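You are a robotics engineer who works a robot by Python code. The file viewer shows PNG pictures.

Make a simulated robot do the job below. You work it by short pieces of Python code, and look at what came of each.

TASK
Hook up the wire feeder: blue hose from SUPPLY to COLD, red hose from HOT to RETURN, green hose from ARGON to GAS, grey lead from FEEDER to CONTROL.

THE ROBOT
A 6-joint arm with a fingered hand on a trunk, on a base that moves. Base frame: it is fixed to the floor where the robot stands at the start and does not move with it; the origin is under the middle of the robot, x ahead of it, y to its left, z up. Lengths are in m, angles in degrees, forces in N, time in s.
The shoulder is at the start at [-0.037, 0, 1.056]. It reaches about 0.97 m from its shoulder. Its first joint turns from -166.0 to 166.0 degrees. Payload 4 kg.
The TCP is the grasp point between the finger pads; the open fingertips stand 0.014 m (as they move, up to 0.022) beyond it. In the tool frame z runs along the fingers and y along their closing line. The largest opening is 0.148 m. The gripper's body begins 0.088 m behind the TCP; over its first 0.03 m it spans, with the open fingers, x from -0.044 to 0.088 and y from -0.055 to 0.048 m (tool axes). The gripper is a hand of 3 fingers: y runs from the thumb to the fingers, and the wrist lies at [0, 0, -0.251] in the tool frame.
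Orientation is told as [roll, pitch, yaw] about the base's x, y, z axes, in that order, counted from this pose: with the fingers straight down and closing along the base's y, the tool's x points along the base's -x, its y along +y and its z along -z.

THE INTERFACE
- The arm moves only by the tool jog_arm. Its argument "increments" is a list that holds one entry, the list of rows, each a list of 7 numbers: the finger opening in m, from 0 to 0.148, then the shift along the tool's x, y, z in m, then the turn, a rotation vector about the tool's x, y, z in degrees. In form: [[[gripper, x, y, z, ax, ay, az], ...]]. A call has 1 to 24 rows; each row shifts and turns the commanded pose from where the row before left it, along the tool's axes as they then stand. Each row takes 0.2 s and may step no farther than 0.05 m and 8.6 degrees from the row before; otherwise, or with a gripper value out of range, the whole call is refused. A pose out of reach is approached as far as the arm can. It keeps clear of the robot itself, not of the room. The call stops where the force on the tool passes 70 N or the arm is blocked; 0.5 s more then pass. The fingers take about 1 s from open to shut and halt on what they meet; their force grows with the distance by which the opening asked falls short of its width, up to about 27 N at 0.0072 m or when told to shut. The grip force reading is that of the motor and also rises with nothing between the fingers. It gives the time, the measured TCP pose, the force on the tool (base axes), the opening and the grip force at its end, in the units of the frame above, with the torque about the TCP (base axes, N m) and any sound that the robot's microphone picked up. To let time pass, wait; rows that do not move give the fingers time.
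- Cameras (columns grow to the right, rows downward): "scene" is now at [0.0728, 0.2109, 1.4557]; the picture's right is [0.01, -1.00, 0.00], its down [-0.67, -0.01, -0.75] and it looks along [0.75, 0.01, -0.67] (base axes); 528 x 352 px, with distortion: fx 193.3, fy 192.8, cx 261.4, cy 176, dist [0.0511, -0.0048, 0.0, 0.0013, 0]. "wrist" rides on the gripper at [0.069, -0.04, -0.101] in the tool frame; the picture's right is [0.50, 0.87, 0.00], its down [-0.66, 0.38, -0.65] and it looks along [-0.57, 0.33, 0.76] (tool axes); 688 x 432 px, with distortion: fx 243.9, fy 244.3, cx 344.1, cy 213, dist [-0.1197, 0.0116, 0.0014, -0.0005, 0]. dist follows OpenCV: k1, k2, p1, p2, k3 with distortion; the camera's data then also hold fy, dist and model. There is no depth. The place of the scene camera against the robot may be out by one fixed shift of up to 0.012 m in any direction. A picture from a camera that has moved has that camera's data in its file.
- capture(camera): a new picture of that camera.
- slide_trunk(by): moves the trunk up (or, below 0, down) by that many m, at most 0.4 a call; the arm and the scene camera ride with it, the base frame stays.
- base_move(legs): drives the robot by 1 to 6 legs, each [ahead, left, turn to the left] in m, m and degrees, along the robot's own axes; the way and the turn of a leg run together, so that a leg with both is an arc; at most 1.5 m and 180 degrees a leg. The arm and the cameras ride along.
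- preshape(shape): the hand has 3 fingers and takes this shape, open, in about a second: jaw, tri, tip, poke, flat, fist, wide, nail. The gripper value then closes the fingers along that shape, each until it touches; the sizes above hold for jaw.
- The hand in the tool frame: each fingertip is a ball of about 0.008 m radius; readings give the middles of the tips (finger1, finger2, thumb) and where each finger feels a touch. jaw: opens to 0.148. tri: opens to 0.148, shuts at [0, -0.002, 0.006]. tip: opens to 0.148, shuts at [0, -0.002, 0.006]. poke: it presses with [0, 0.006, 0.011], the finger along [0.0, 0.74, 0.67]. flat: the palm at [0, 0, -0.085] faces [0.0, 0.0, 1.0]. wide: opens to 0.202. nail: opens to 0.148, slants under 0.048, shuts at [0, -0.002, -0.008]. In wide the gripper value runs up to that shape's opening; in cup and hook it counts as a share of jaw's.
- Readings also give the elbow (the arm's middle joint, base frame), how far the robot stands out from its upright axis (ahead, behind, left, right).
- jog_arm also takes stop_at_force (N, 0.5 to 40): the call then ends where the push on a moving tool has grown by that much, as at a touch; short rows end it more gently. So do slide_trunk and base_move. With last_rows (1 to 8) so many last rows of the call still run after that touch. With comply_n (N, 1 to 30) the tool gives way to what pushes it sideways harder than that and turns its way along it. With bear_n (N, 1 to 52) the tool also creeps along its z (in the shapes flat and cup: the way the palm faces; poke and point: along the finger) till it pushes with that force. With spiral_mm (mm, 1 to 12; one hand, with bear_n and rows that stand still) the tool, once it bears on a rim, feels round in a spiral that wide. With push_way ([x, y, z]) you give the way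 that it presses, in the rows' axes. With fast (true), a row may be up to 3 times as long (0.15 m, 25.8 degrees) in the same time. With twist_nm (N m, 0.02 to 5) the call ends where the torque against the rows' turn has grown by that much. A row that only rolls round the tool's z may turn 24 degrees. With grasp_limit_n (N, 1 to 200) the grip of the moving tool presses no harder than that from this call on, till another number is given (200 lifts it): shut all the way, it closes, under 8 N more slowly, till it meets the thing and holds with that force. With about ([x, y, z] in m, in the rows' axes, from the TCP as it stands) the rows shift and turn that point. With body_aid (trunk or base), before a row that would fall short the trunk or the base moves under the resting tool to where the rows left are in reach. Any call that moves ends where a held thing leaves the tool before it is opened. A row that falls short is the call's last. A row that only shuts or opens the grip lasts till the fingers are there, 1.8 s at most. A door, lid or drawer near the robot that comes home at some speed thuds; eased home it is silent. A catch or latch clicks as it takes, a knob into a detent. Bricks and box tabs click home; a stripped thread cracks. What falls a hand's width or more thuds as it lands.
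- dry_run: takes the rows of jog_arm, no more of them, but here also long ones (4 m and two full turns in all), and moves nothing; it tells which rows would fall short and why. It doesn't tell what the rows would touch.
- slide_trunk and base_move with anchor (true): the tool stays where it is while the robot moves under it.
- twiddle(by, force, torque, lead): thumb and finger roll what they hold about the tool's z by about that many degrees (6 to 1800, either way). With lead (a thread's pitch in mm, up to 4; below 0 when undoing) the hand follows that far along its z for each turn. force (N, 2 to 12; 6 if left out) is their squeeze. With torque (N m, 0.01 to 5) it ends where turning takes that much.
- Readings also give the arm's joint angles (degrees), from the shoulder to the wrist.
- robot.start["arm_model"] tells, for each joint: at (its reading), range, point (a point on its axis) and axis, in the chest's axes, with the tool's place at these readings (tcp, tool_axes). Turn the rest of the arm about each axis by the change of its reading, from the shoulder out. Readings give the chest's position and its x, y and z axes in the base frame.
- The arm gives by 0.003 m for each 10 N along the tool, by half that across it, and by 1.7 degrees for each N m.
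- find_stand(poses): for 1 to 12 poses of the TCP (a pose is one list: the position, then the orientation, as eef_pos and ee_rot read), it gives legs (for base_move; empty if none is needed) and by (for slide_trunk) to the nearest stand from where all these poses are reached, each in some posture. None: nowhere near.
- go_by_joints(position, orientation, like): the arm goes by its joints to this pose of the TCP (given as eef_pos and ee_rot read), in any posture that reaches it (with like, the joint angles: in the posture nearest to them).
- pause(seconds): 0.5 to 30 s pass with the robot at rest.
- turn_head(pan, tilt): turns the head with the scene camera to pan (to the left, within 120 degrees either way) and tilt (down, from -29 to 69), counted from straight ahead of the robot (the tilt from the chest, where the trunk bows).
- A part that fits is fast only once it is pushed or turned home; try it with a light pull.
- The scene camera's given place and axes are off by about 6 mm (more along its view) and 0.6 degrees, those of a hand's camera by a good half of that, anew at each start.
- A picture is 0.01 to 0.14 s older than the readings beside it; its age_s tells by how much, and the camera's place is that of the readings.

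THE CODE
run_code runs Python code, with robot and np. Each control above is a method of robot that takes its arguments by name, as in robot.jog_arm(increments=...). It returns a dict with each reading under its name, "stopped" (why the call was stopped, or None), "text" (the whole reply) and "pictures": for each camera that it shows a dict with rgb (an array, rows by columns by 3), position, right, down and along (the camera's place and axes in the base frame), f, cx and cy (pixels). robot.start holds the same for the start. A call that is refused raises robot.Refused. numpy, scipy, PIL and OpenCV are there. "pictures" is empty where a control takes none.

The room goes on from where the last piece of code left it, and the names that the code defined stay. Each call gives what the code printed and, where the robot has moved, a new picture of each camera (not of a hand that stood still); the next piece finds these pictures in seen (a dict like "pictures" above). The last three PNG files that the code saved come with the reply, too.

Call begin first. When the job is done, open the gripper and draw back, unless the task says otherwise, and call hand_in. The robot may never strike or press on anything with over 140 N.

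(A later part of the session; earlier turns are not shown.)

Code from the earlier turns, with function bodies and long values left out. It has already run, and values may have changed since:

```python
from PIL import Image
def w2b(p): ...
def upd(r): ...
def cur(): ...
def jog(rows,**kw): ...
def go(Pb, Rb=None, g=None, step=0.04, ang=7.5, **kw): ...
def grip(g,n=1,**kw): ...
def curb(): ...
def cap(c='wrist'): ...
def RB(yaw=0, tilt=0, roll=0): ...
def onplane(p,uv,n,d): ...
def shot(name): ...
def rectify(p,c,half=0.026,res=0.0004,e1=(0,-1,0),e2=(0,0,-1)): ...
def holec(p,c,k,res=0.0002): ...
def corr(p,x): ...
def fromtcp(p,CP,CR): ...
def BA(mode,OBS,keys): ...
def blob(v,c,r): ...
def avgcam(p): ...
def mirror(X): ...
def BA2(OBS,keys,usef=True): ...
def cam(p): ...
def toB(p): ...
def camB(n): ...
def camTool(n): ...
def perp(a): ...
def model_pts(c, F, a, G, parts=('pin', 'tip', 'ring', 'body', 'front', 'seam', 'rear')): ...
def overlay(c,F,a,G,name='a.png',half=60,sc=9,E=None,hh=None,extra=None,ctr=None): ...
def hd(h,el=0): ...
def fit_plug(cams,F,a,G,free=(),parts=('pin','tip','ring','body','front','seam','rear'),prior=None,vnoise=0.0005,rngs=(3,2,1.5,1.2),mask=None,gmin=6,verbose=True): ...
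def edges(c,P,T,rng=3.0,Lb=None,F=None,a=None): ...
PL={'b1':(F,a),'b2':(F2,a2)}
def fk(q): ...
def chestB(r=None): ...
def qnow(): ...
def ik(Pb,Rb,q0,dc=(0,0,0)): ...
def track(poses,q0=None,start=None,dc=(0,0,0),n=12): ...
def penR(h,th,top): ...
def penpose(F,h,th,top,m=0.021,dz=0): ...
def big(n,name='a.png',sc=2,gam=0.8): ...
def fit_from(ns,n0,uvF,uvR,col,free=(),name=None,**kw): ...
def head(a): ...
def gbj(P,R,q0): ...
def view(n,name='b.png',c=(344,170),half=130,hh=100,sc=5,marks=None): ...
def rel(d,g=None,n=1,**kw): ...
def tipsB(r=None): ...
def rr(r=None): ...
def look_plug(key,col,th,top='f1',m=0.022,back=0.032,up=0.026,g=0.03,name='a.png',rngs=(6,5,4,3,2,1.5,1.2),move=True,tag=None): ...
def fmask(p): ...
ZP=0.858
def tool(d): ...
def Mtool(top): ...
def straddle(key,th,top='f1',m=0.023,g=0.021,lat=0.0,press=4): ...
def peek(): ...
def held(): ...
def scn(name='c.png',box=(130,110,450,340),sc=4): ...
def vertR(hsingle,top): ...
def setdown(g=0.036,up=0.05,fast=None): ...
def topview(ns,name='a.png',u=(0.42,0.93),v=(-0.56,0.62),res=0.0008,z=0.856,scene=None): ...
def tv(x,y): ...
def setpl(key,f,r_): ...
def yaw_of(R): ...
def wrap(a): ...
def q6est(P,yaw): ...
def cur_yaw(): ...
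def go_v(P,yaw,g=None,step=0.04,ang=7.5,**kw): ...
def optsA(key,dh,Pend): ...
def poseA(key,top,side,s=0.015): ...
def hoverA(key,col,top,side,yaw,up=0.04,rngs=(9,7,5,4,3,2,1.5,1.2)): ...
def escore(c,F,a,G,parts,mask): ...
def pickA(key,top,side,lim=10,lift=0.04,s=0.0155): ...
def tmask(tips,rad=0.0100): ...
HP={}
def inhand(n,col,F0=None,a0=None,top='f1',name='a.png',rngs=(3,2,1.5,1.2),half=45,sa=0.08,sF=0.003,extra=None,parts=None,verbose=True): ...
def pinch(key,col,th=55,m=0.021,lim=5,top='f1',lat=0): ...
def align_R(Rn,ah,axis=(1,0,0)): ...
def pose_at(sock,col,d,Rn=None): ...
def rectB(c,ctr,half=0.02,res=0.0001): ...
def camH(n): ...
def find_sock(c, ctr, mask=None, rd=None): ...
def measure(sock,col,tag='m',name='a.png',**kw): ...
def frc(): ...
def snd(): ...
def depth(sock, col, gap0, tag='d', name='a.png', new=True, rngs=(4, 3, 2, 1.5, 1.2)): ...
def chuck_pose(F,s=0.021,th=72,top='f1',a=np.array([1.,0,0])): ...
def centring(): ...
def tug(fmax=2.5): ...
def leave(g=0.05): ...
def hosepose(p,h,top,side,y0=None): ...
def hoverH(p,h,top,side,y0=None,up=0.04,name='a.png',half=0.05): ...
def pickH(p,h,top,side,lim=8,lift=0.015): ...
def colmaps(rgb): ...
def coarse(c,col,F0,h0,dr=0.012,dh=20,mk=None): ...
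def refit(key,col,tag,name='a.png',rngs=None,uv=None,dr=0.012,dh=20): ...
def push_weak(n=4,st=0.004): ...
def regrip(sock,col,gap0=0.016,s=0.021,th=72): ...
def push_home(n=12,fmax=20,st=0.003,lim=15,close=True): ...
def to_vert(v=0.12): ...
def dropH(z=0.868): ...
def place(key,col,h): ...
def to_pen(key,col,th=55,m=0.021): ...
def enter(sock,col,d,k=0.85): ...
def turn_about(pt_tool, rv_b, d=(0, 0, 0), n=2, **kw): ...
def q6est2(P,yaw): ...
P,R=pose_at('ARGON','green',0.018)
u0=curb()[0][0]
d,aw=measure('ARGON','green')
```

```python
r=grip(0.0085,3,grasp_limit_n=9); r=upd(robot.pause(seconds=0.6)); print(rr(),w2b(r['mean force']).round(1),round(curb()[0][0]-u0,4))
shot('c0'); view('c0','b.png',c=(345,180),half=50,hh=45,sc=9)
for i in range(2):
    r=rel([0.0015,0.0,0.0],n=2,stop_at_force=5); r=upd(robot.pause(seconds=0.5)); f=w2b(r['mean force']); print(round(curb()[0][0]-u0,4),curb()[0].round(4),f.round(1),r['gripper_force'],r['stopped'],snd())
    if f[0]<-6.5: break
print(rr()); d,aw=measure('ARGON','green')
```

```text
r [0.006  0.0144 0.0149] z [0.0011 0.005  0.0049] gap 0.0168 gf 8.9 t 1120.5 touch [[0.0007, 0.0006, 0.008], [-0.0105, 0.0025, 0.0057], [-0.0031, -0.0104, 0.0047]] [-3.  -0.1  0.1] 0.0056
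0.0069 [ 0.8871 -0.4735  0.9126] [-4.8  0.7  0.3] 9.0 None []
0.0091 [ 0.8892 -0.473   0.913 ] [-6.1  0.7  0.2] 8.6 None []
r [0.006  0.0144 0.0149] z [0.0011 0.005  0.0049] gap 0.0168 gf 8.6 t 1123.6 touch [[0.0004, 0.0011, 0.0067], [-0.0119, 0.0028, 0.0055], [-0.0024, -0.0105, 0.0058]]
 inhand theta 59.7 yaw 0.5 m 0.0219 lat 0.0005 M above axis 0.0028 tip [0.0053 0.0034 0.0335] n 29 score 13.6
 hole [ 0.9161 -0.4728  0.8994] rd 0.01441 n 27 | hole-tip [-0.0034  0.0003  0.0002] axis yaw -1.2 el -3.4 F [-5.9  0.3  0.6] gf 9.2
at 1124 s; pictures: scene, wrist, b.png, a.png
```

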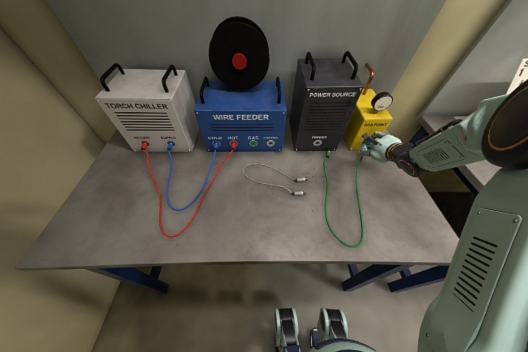

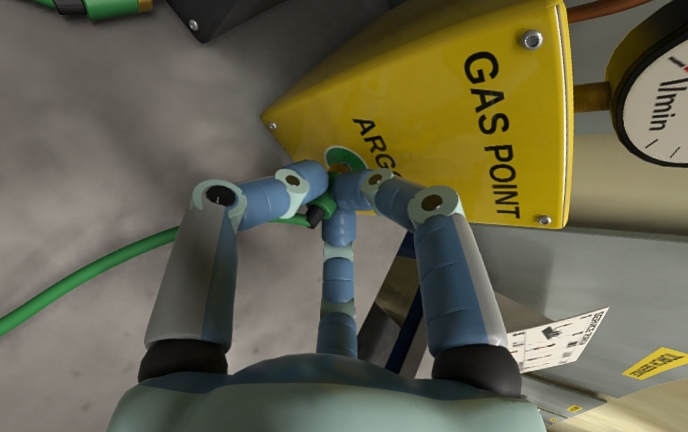

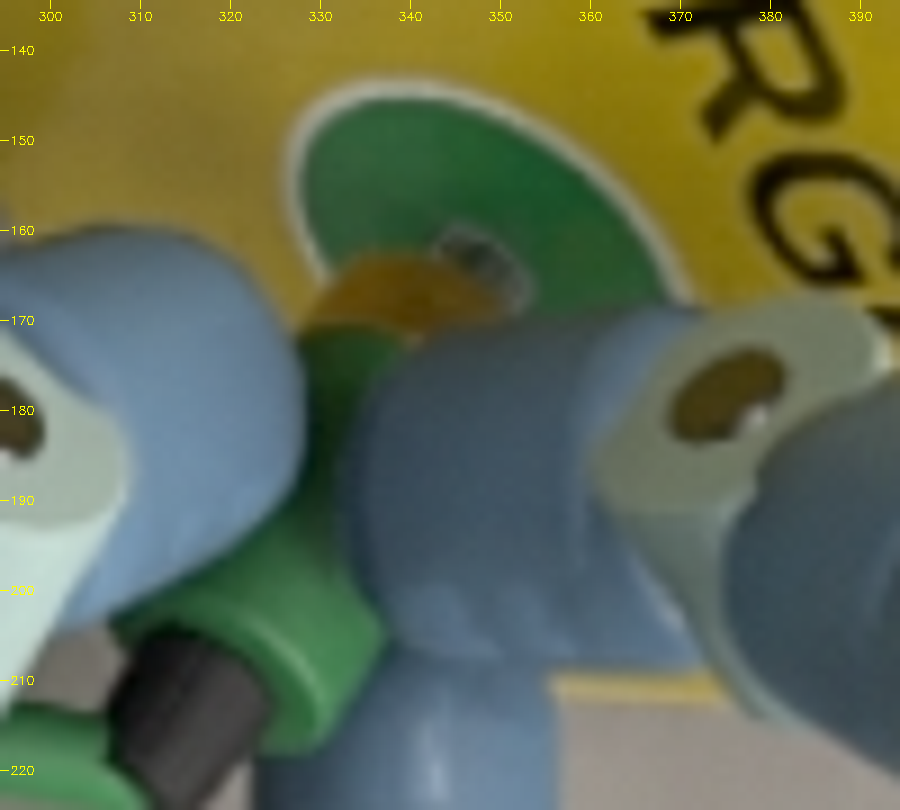

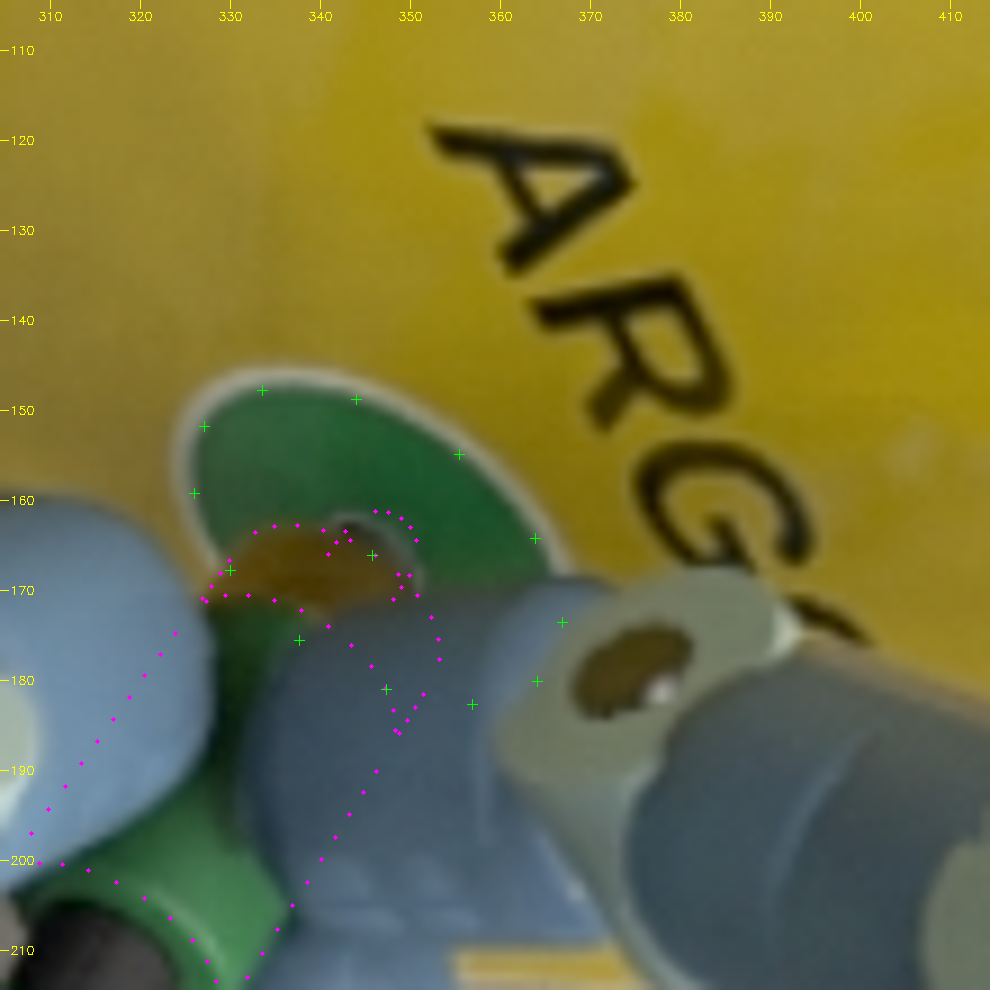

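```python
got=False
for i in range(6):
    r=rel([0.0015,0.0,0.0],n=2,stop_at_force=6); s1=snd(); r=upd(robot.pause(seconds=0.5)); f=w2b(r['mean force']); print(round(curb()[0][0]-u0,4),curb()[0].round(4),f.round(1),r['gripper_force'],r['stopped'],s1,snd())
    if got or f[0]<-13: break
    got=bool(s1 or snd())
print(rr()); d,aw=measure('ARGON','green')
```

```text
0.0086 [ 0.8887 -0.4721  0.9129] [-8.2  0.   0.4] 9.3 None [] []
0.0098 [ 0.8899 -0.4735  0.912 ] [-9.2  1.3  0.6] 8.4 None [] []
0.01 [ 0.8901 -0.4731  0.9122] [-9.4  0.7  0.4] 9.1 None [] []
0.011 [ 0.8911 -0.4728  0.9133] [-10.3   0.7   0.6] 9.3 None [] []
0.0147 [ 0.8949 -0.4723  0.9139] [-8.   0.1  1.1] 9.8 None [] []
0.016 [ 0.8961 -0.4726  0.9138] [-8.3  0.1  0.8] 9.2 None [] []
r [0.0039 0.0153 0.0136] z [-0.0004  0.0047  0.0039] gap 0.0175 gf 9.2 t 1131.7 touch [None, [-0.0106, 0.0021, 0.006], [-0.0046, -0.0103, 0.0048]]
 inhand theta 53.8 yaw -4.5 m 0.024 lat -0.0023 M above axis 0.0045 tip [0.0087 0.0027 0.0339] n 14 score 9.9
 hole [ 0.9161 -0.4727  0.8993] rd 0.0145 n 9 | hole-tip [-0.0128 -0.0026 -0.0026] axis yaw 3.9 el 2.5 F [-7.8 -0.3  0.8] gf 9.1
at 1132 s; pictures: scene, wrist, a.png
```

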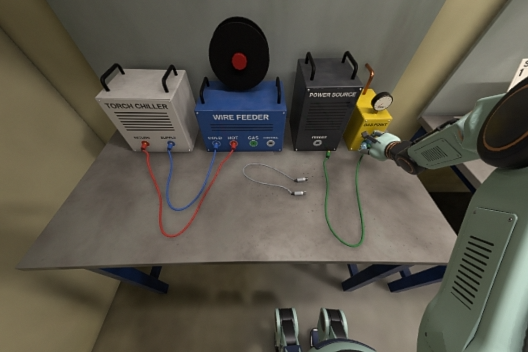

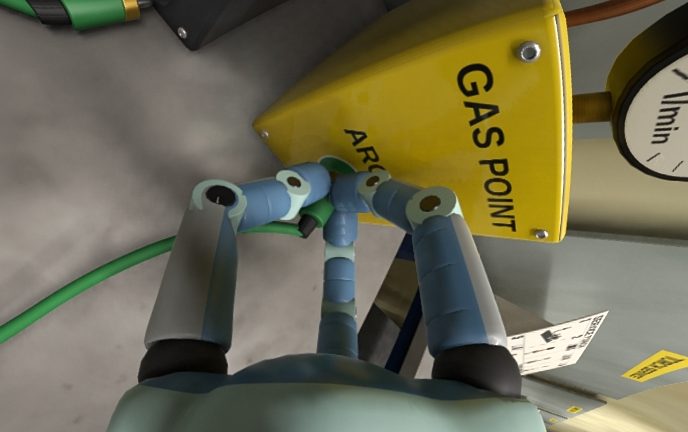

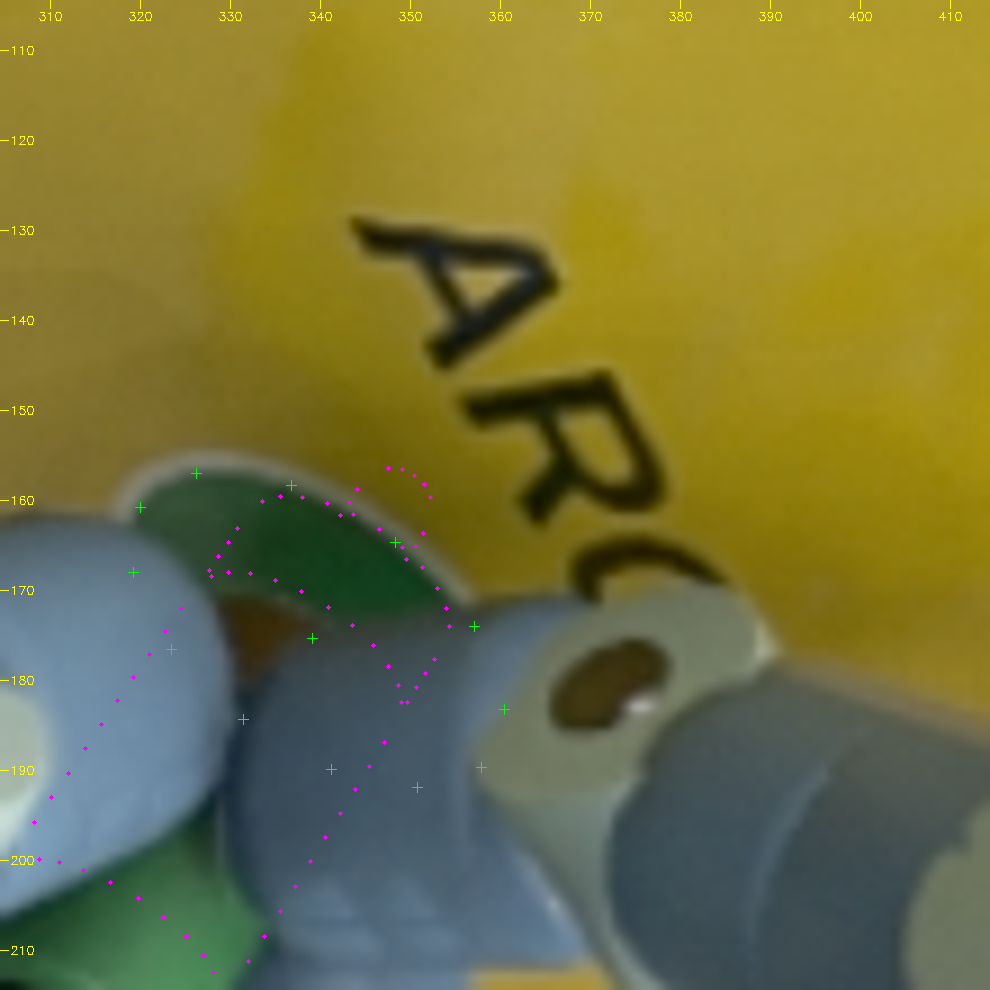

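```python
r=rel([-0.0015,0,0],n=1); r=upd(robot.pause(seconds=0.5)); print(w2b(r['mean force']).round(1))
r=grip(0.024,4); r=upd(robot.pause(seconds=0.8)); print(rr(),frc(),snd())
gp=depth('ARGON','green',0.005)
```

```text
[-5.7 -0.3  0.5]
r [0.0189 0.0202 0.0201] z [0.0048 0.0062 0.0059] gap 0.0243 gf 0.1 t 1136.4 touch [[0.0199, 0.0104, 0.0111], None, None] [-2.5 -0.4 -1.4] []
 hole [ 0.9161 -0.4728  0.8996] n 17 gap 0.0037 F [ 0.9124 -0.4729  0.8997] yaw 0.4 el 1.3 score 22.7
at 1137 s; pictures: scene, wrist, a.png
```

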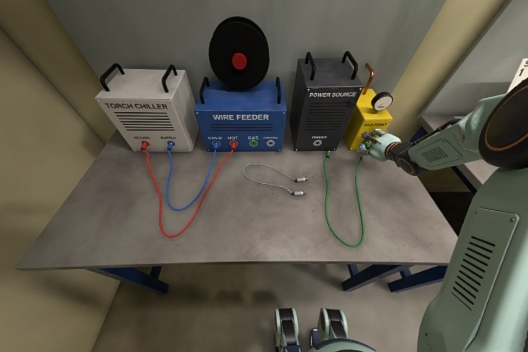

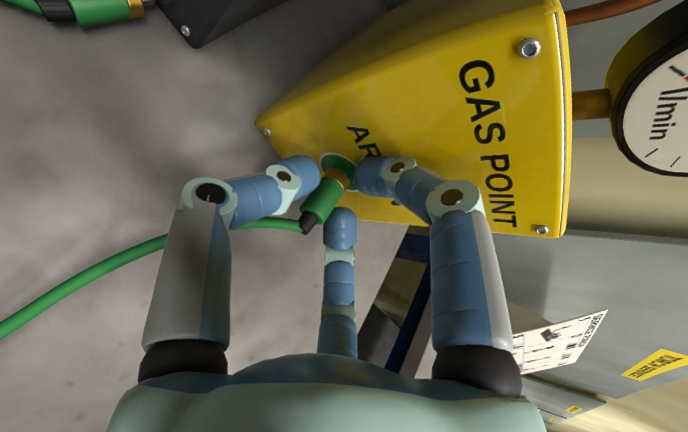

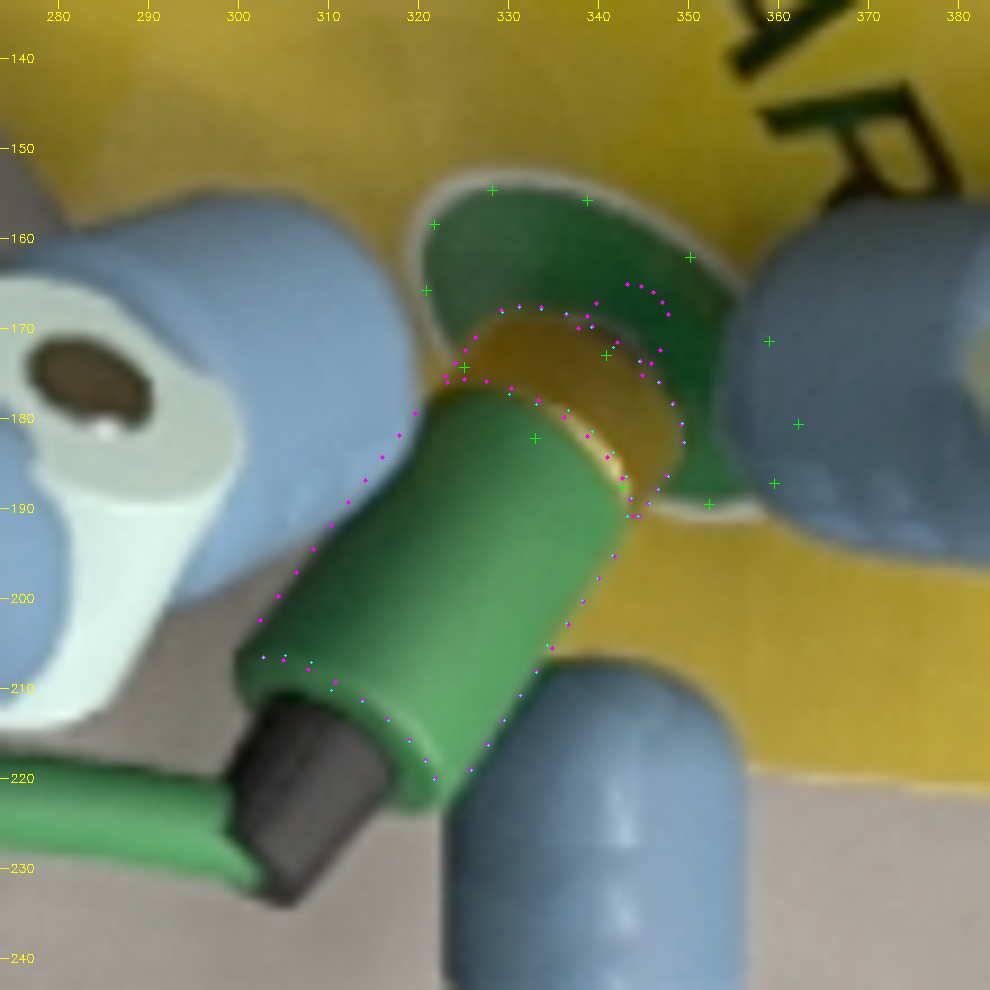

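```python
Hs=HP['Hs'].copy()
r=rel([-0.006,0,0],n=2); r=grip(0.032,2)
P,R=chuck_pose(Hs-[gp,0,0.0003],s=0.0205)
r=go(P,R,step=0.004,ang=2.5,stop_at_force=4); print(r['stopped'],frc(),rr())
gp=depth('ARGON','green',gp); centring()
```

```text
None [ 0.   0.  -0.4] r [0.025  0.0241 0.0237] z [0.0059 0.0061 0.0058] gap 0.0331 gf 0.1 t 1140.3 touch None
 hole [ 0.9161 -0.4724  0.8991] n 21 gap 0.003 F [ 0.9131 -0.4726  0.8991] yaw 0.9 el 1.8 score 20.2
 tips s [0.0118 0.0248 0.0239] rad [0.0238 0.0222 0.0236] centre off [-0.0001  0.0009  0.0016]
at 1141 s; pictures: scene, wrist, a.png
```

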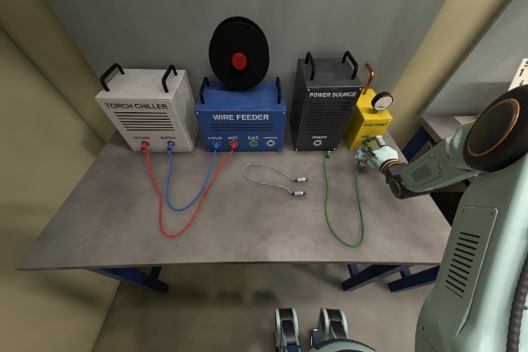

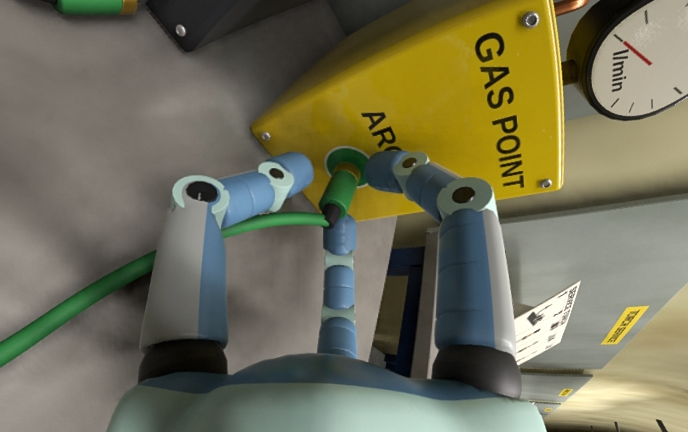

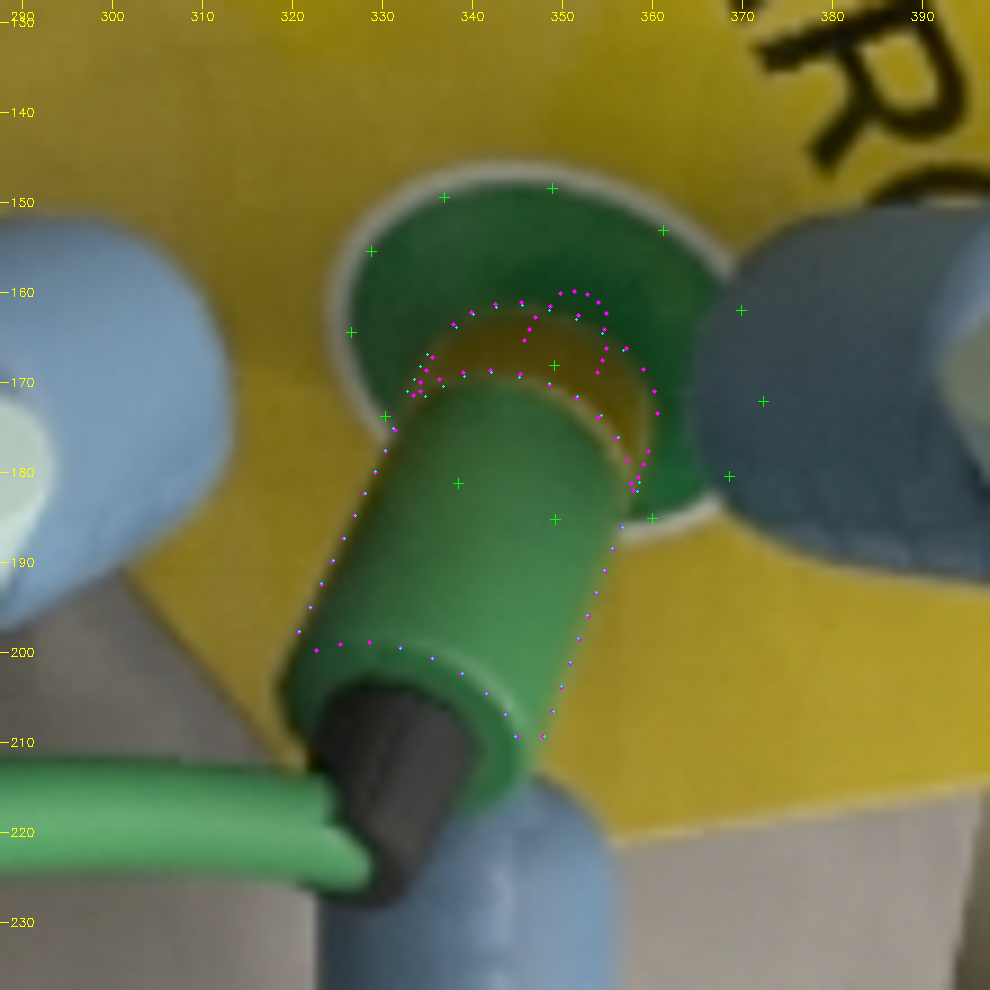

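```python
r=rel([-0.0015,-0.0005,-0.001],n=1)
got=push_home(st=0.002,lim=16,fmax=19)
if got:
    if frc()[0]>-15: r=rel([0.002,0,0],n=2,stop_at_force=15); print(curb()[0],frc())
    tug(); r=grip(0.034,4); gp=depth('ARGON','green',0.001)
```

```text
r [0.0149 0.0132 0.0108] z [0.006  0.0061 0.0062] gap 0.0091 gf 16.0 t 1143.5 touch [[0.0093, 0.0058, 0.0067], [-0.0071, 0.0051, 0.0053], [0.0004, -0.007, 0.0048]] [0.8 0.  1. ]
[ 0.8878 -0.472   0.9014] [-4.5  0.   1.1] 16.0 None []
[ 0.8877 -0.4733  0.9026] [-7.3  1.2  0.6] 15.8 None []
[ 0.8879 -0.4733  0.9028] [-8.5  1.   0.6] 15.9 None []
[ 0.8875 -0.4721  0.9009] [-12.4   1.5   1.3] 15.7 None []
[ 0.8913 -0.4717  0.9026] [-9.6  1.3  1.4] 15.8 None [('heard', 'snap')]
[ 0.8918 -0.4717  0.9025] [-13.1   1.   -0.4] 16.0 None []
[ 0.8929 -0.4723  0.9028] [-17.7   1.8  -0.2]
  tug [ 0.8924 -0.4722  0.9027] [-8.4  0.9  0.9] []
  tug [ 0.8925 -0.4721  0.9015] [-2.6  0.3  0.4] []
  tug [ 0.8924 -0.4721  0.9015] [-0.7  1.  -0.6] []
  tug [ 0.8921 -0.4721  0.9015] [ 2.4 -0.4  0.2] []
  tug [ 0.8909 -0.4712  0.902 ] [ 4.3 -0.2  0. ] []
 hole [ 0.9161 -0.474   0.8993] n 24 gap -0.0014 F [ 0.9175 -0.4741  0.8994] yaw 0.7 el 1.7 score 16.6
at 1156 s; pictures: scene, wrist, a.png
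```

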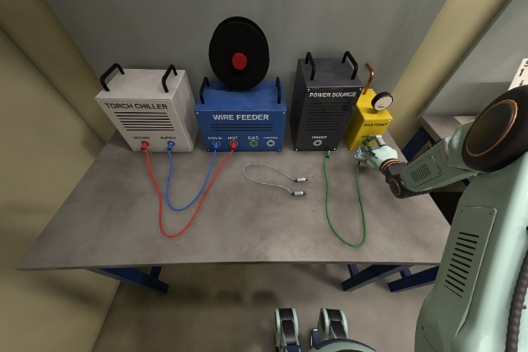

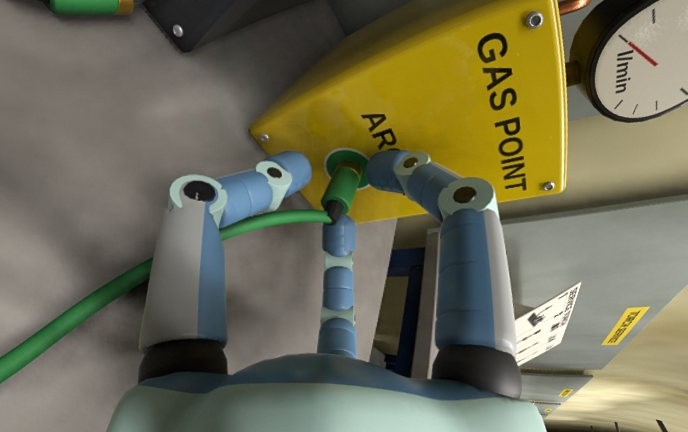

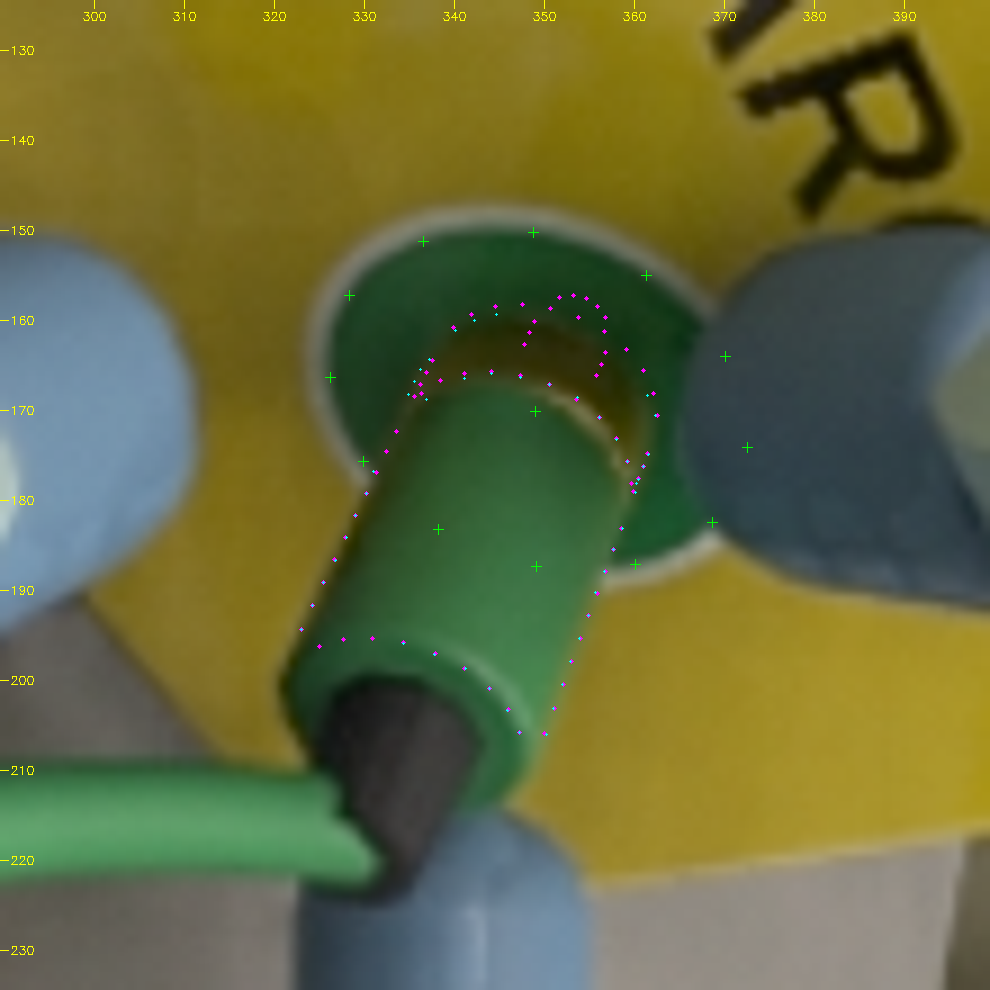

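```python
def leave(g=0.036):
    r=rel([-0.004,0,0.0],g=g,n=1,stop_at_force=4)
    P,R=curb(); r=go(P+[-0.016,0,0.05],penR(0,60,'f1'),step=0.008,ang=3,stop_at_force=4); print(r['stopped'],frc())
    return r
r=leave()
if not r['stopped']:
    r=go([0.76,-0.42,1.03],penR(-10,55,'f1'),g=0.1,step=0.04)
    gbj([0.66,-0.3,1.05],RB(-30,0),[5,5,110,0,60,-60])
    r=go_v([0.74,-0.33,0.98],-30,g=0.148); shot('t1')
    r=go_v([0.58,-0.33,0.99],-30,g=0.148); shot('t2')
    r=go_v([0.68,-0.08,0.97],-30,g=0.148); shot('t3')
    topview(['t1','t2','t3'],u=(0.45,0.93),v=(-0.6,0.2),res=0.0006)
```

```text
None [ 1.   0.5 -0.4]
ik [  6.   1. 104.   1.  64. -67.] 1.0423990660855504e-08
t 1163.9 posB [ 0.6605 -0.2999  1.0502] rpy [0.0, -0.2, -18.4] F_B [ 0.3  0.4 -0.5] T_B [-0.02  0.01 -0.01] gap 0.0981 gf 0.1 stop None
[5.8, 1.0, 0.0, 104.5, 1.1, 64.1, -66.9]
at 1169 s; pictures: scene, wrist, a.png
```

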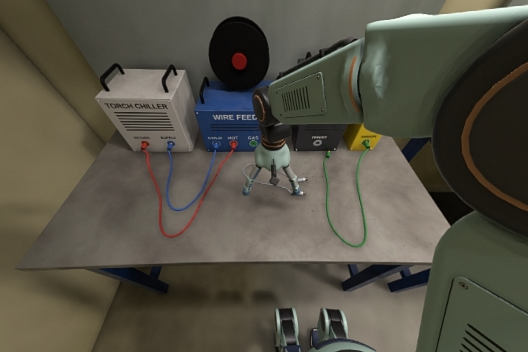

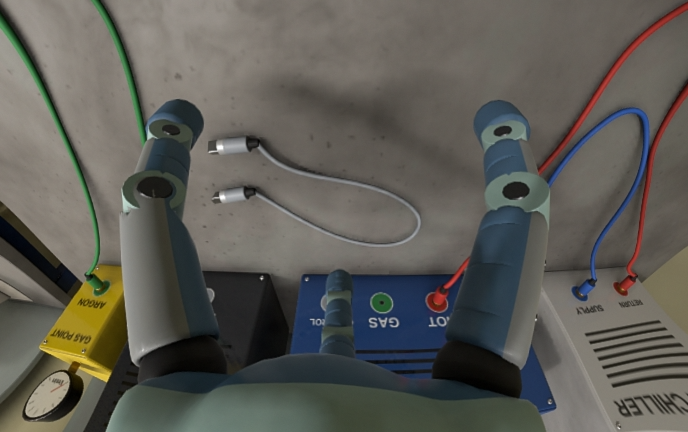

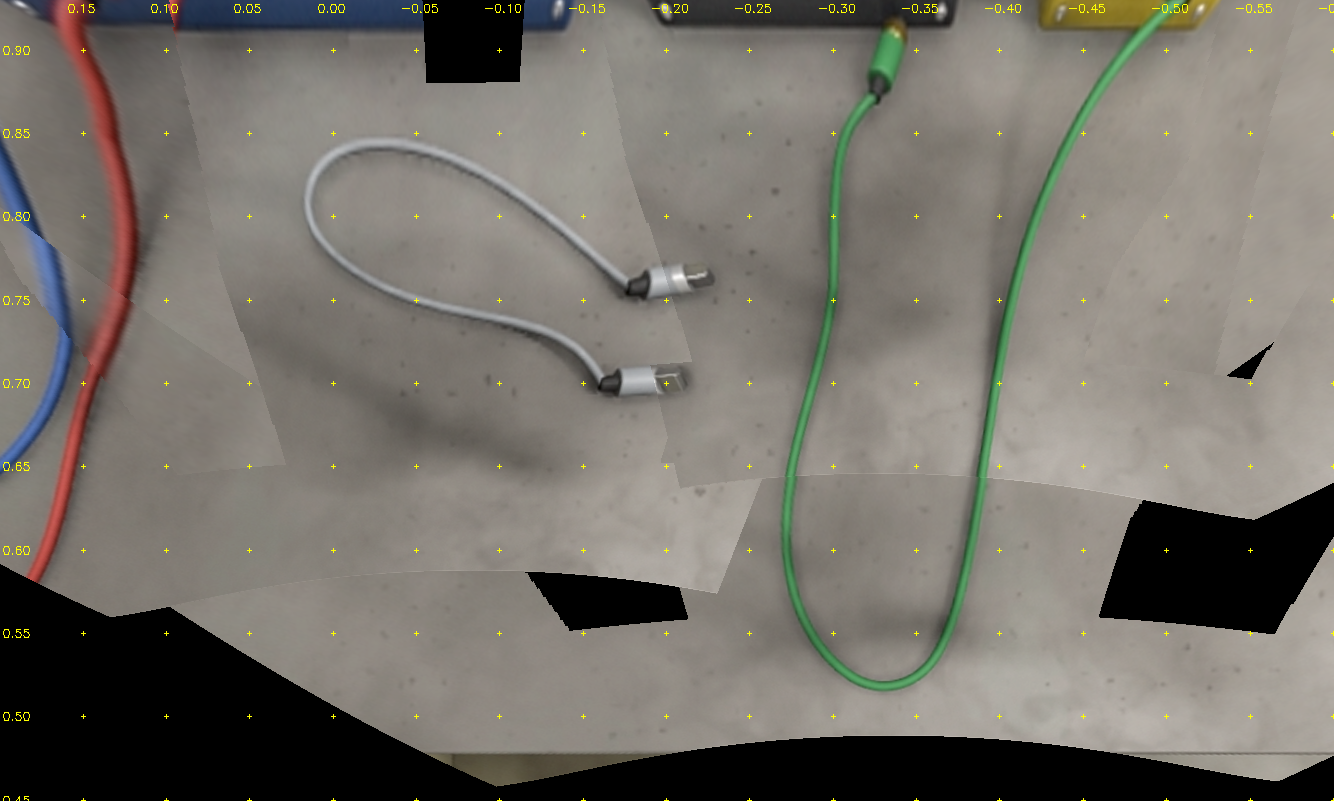

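```python
hoverH((0.808,0.012),0,'f2',-1)
```

```text
at 1174 s; pictures: scene, wrist, a.png
```

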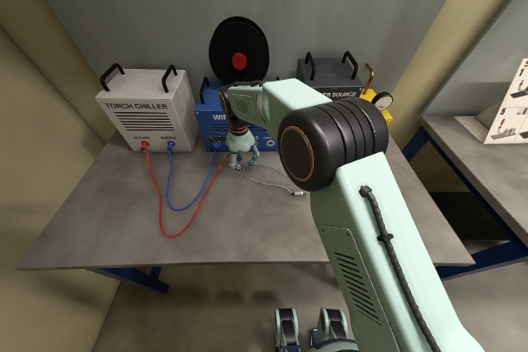

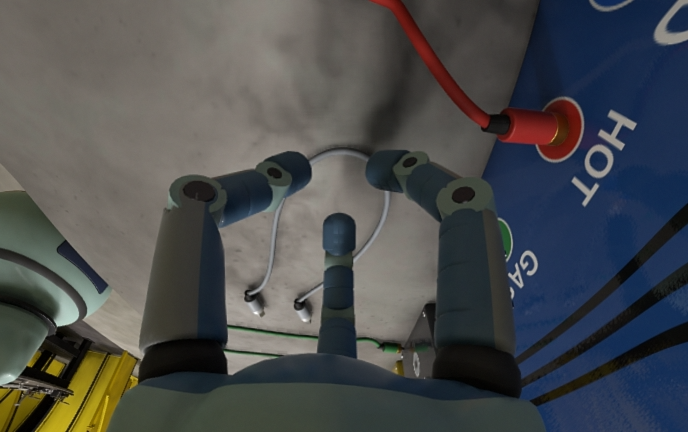

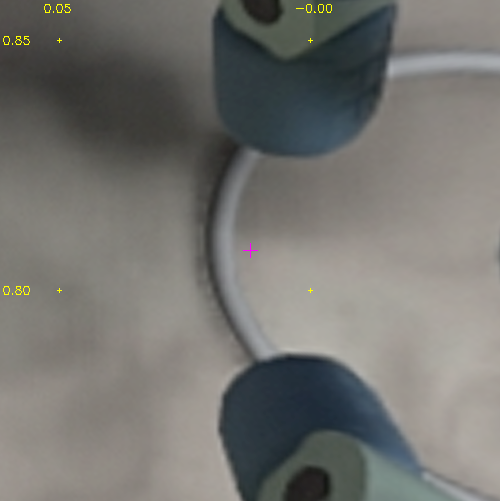

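```python
ok=pickH((0.81,0.0165),0,'f2',-1,lim=6,lift=0.012); y=cur_yaw()
r=go_v([0.73,0.01,0.878],y+22,step=0.01,ang=4)
```

```text
STOP stopped in row 7: the force on the tool changed by as much as was asked; the commanded pose now lies on the row's line, as far along as the tool got
[0.8604 0.8593 0.8595] r [0.0254 0.0239 0.0252] z [0.0052 0.0062 0.0061] gap 0.0344 gf 0.1 t 1177.7 touch [[0.0203, 0.0138, 0.0155], None, None]
r [0.0056 0.0065 0.0052] z [0.0091 0.0081 0.007 ] gap 0.0001 gf 5.9 t 1180.7 touch None
r [0.0059 0.0063 0.0052] z [0.0072 0.0073 0.007 ] gap 0.0001 gf 6.0 t 1182.5 touch None
at 1185 s; pictures: scene, wrist
```

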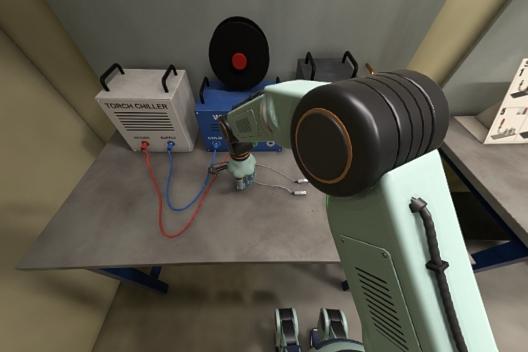

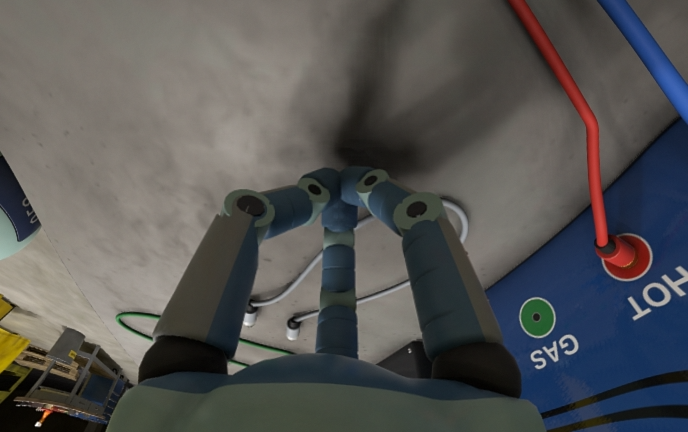

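```python
r=rel([0,0,0.04],g=0.036,n=3)
PL['y1']=(np.array([0.703,-0.200,ZP]),hd(-87)); PL['y2']=(np.array([0.763,-0.216,ZP]),hd(-80))
print(optsA('y1',60,[0.8,-0.25]))
r=go_v([0.70,-0.19,0.93],-87,g=0.06); r=go_v([0.705,-0.19,0.905],-87,g=0.06); shot('y0'); view('y0','a.png',c=(360,170),half=75,hh=60,sc=7)
topview(['y0'],'b.png',u=(0.67,0.80),v=(-0.27,-0.13),res=0.00015,z=0.858)
```

```text
[('th', -1, -87, array([  2., -64.])), ('f1', 1, -147, array([62., -4.])), ('f2', 1, -27, array([ -58., -124.])), ('f2', -1, -207, array([122.,  56.]))]
at 1191 s; pictures: scene, wrist, a.png, b.png
```

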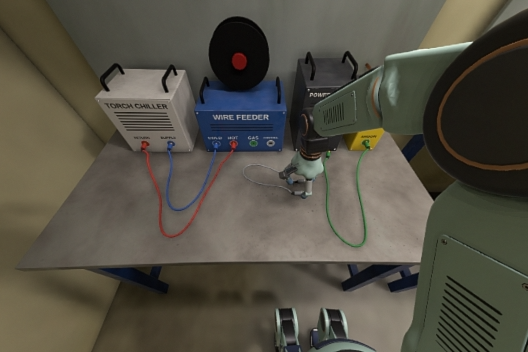

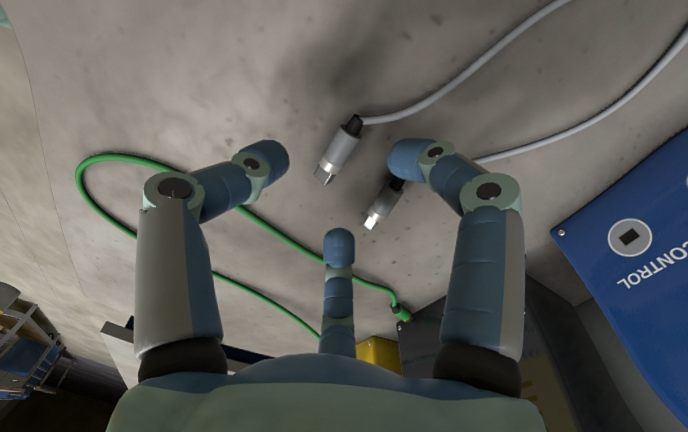

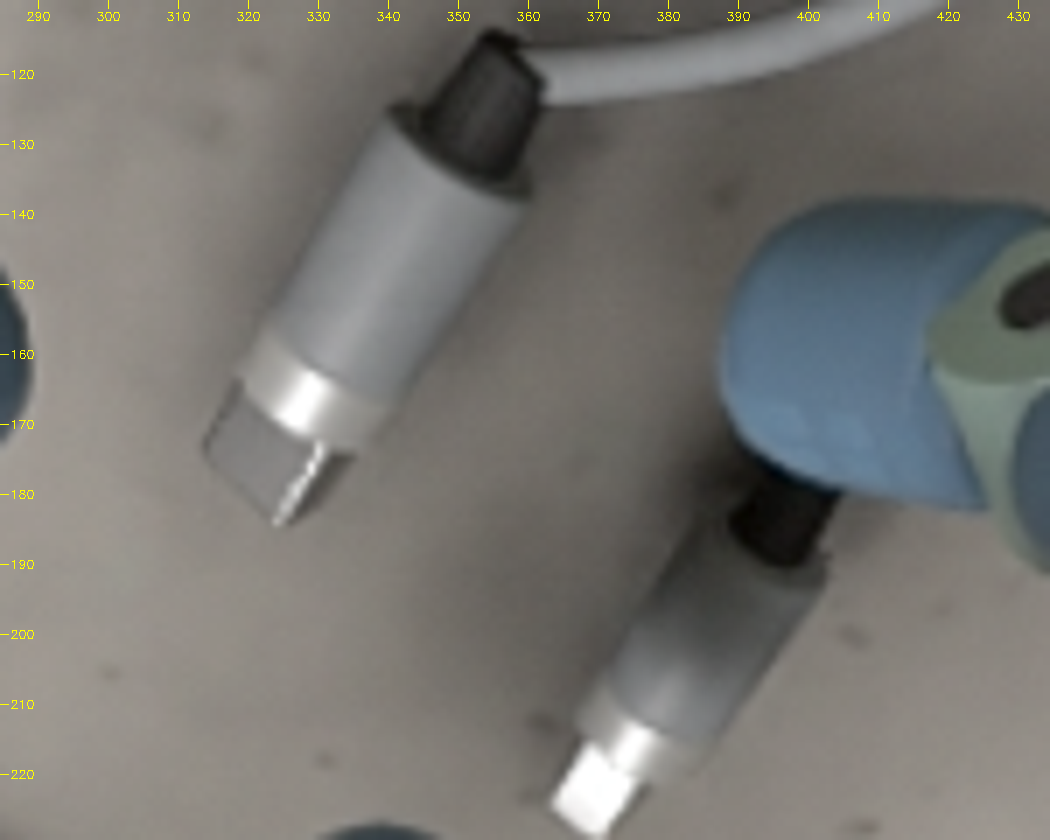

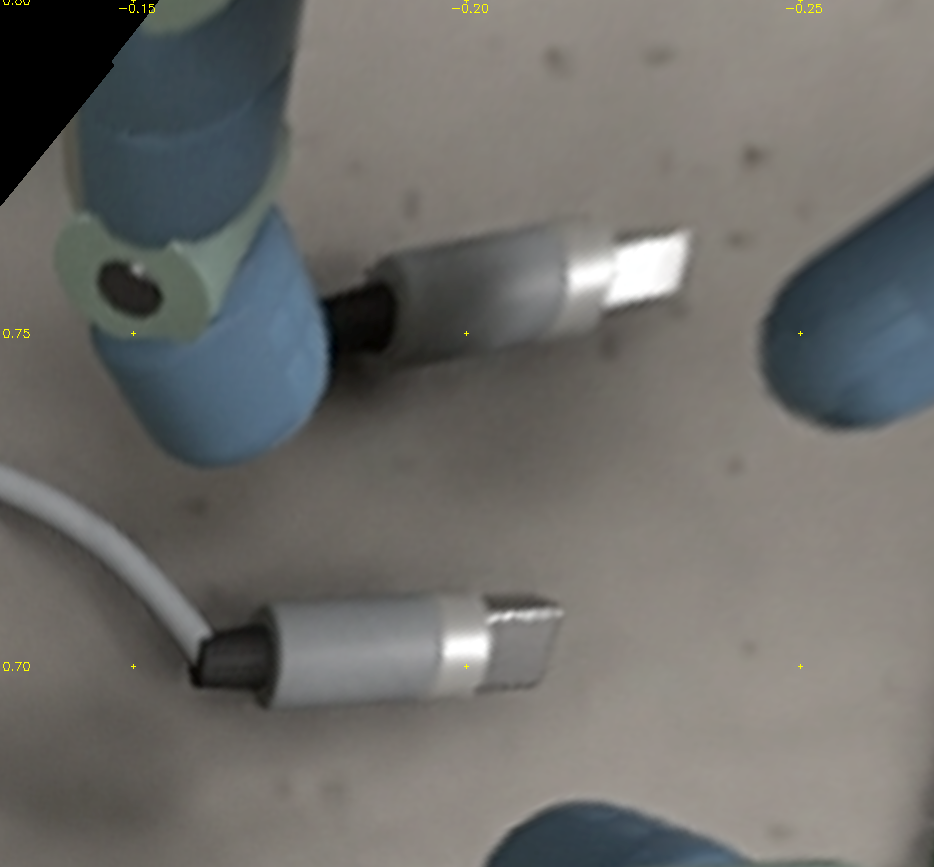

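```python
refit('y1','grey','y0',name='b.png',uv=((327,168),(350,128)))
refit('y2','grey','y0',name='c.png',uv=((374,216),(394,188)))
tag=hoverA('y1','grey','f1',1,-147)
```

```text
y1 F [ 0.7042 -0.1993  0.8581] head -85.8 score 17.9
y2 F [ 0.7589 -0.2167  0.8579] head -77.8 score 17.3
y1 F [ 0.7026 -0.1984  0.858 ] head -86.5 score 19.2
at 1194 s; pictures: scene, wrist, b.png, c.png, a.png
```

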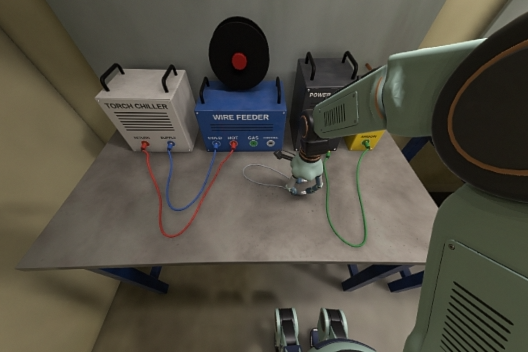

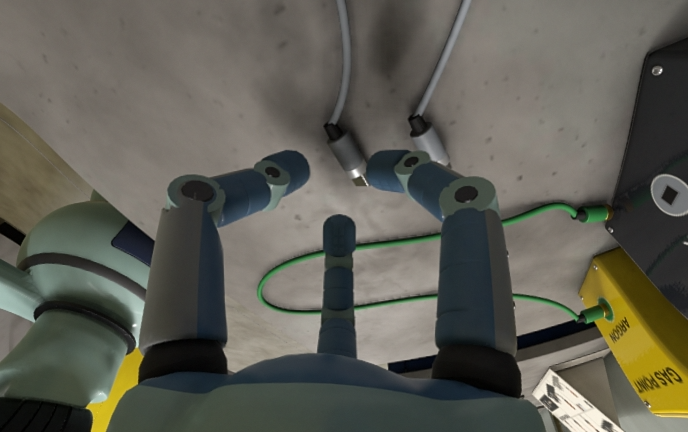

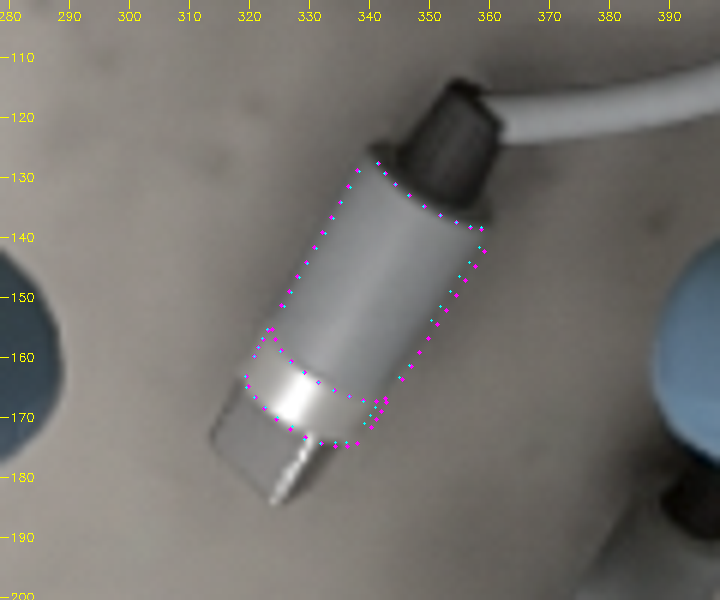

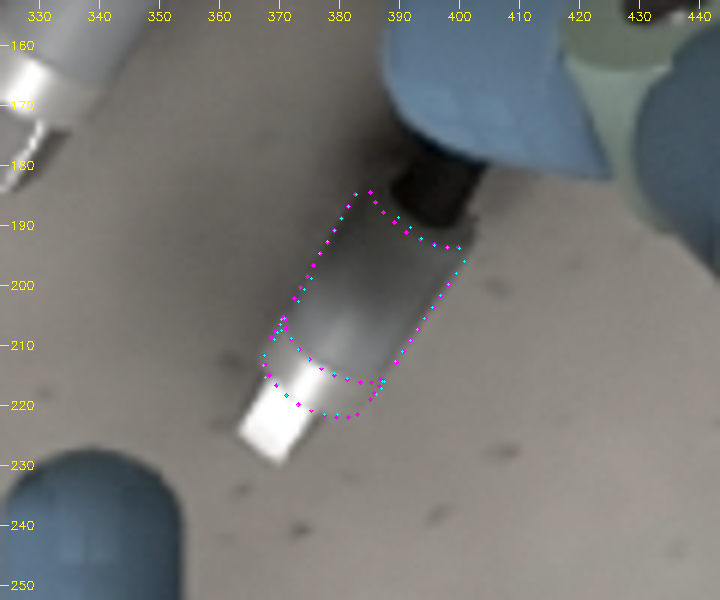

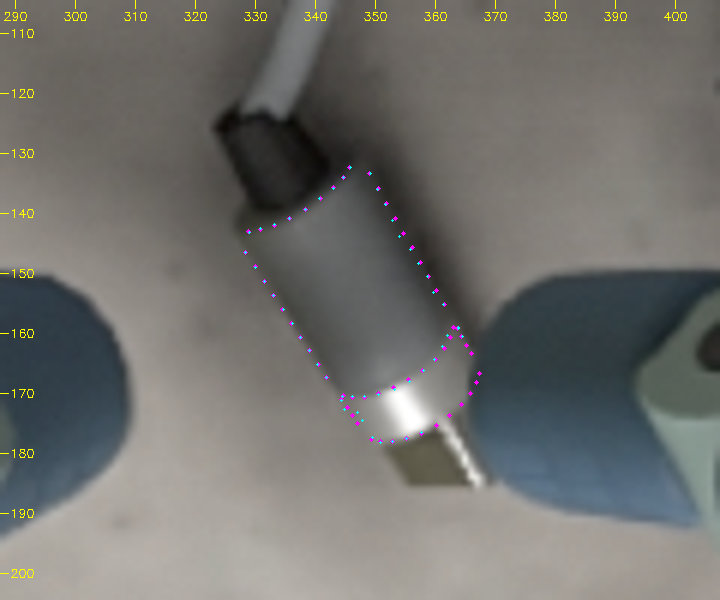

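```python
ok=pickA('y1','f1',1,lift=0.02); y=cur_yaw(); print(ok,y)
if ok:
    r=go_v([0.68,-0.10,1.07],y,step=0.012,ang=5); print(rr(),curb()[0]); p,i1=scn(None,(170,110,400,290),3)
    r=go_v([0.54,-0.13,1.10],y,step=0.012,ang=5); print(rr(),curb()[0]); p,i2=scn(None,(170,110,400,290),3)
    Image.fromarray(np.hstack([i1,i2])).save('a.png')
```

```text
STOP stopped in row 7: the force on the tool changed by as much as was asked; the commanded pose now lies on the row's line, as far along as the tool got
[0.8593 0.8587 0.8589] r [0.025  0.025  0.0264] z [0.0055 0.0059 0.0058] gap 0.0363 gf 0.1 t 1198.0 touch [None, [-0.0226, 0.0124, 0.0154], None]
r [0.0199 0.0098 0.0137] z [0.0064 0.0015 0.0041] gap 0.0201 gf 10.3 t 1200.4 touch [[0.0116, 0.0079, 0.0071], [-0.0047, 0.0068, 0.0052], [0.0042, -0.0099, 0.0051]]
r [0.0202 0.0103 0.0137] z [0.0059 0.0045 0.0041] gap 0.0191 gf 9.5 t 1202.3 touch [[0.0133, 0.0083, 0.0068], [-0.0046, 0.0083, 0.0054], [0.0045, -0.0097, 0.0047]]
r [0.0196 0.0115 0.0137] z [0.0057 0.0038 0.0041] gap 0.0189 gf 10.0 t 1203.4 touch [[0.0125, 0.0073, 0.0064], [-0.0045, 0.0077, 0.0059], [0.0028, -0.0088, 0.0055]]
True -146.67
r [0.0196 0.0108 0.0123] z [0.0057 0.003  0.0057] gap 0.0189 gf 10.3 t 1207.4 touch [[0.0123, 0.0078, 0.0068], [-0.0054, 0.008, 0.006], [0.0033, -0.0085, 0.0048]] [ 0.6799 -0.0994  1.0694]
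r [0.0196 0.0108 0.0123] z [0.0057 0.003  0.0057] gap 0.0189 gf 10.3 t 1210.6 touch [[0.0124, 0.008, 0.0068], [-0.0051, 0.008, 0.0064], [0.0028, -0.0089, 0.0047]] [ 0.5404 -0.1304  1.1005]
at 1211 s; pictures: scene, wrist, a.png
```

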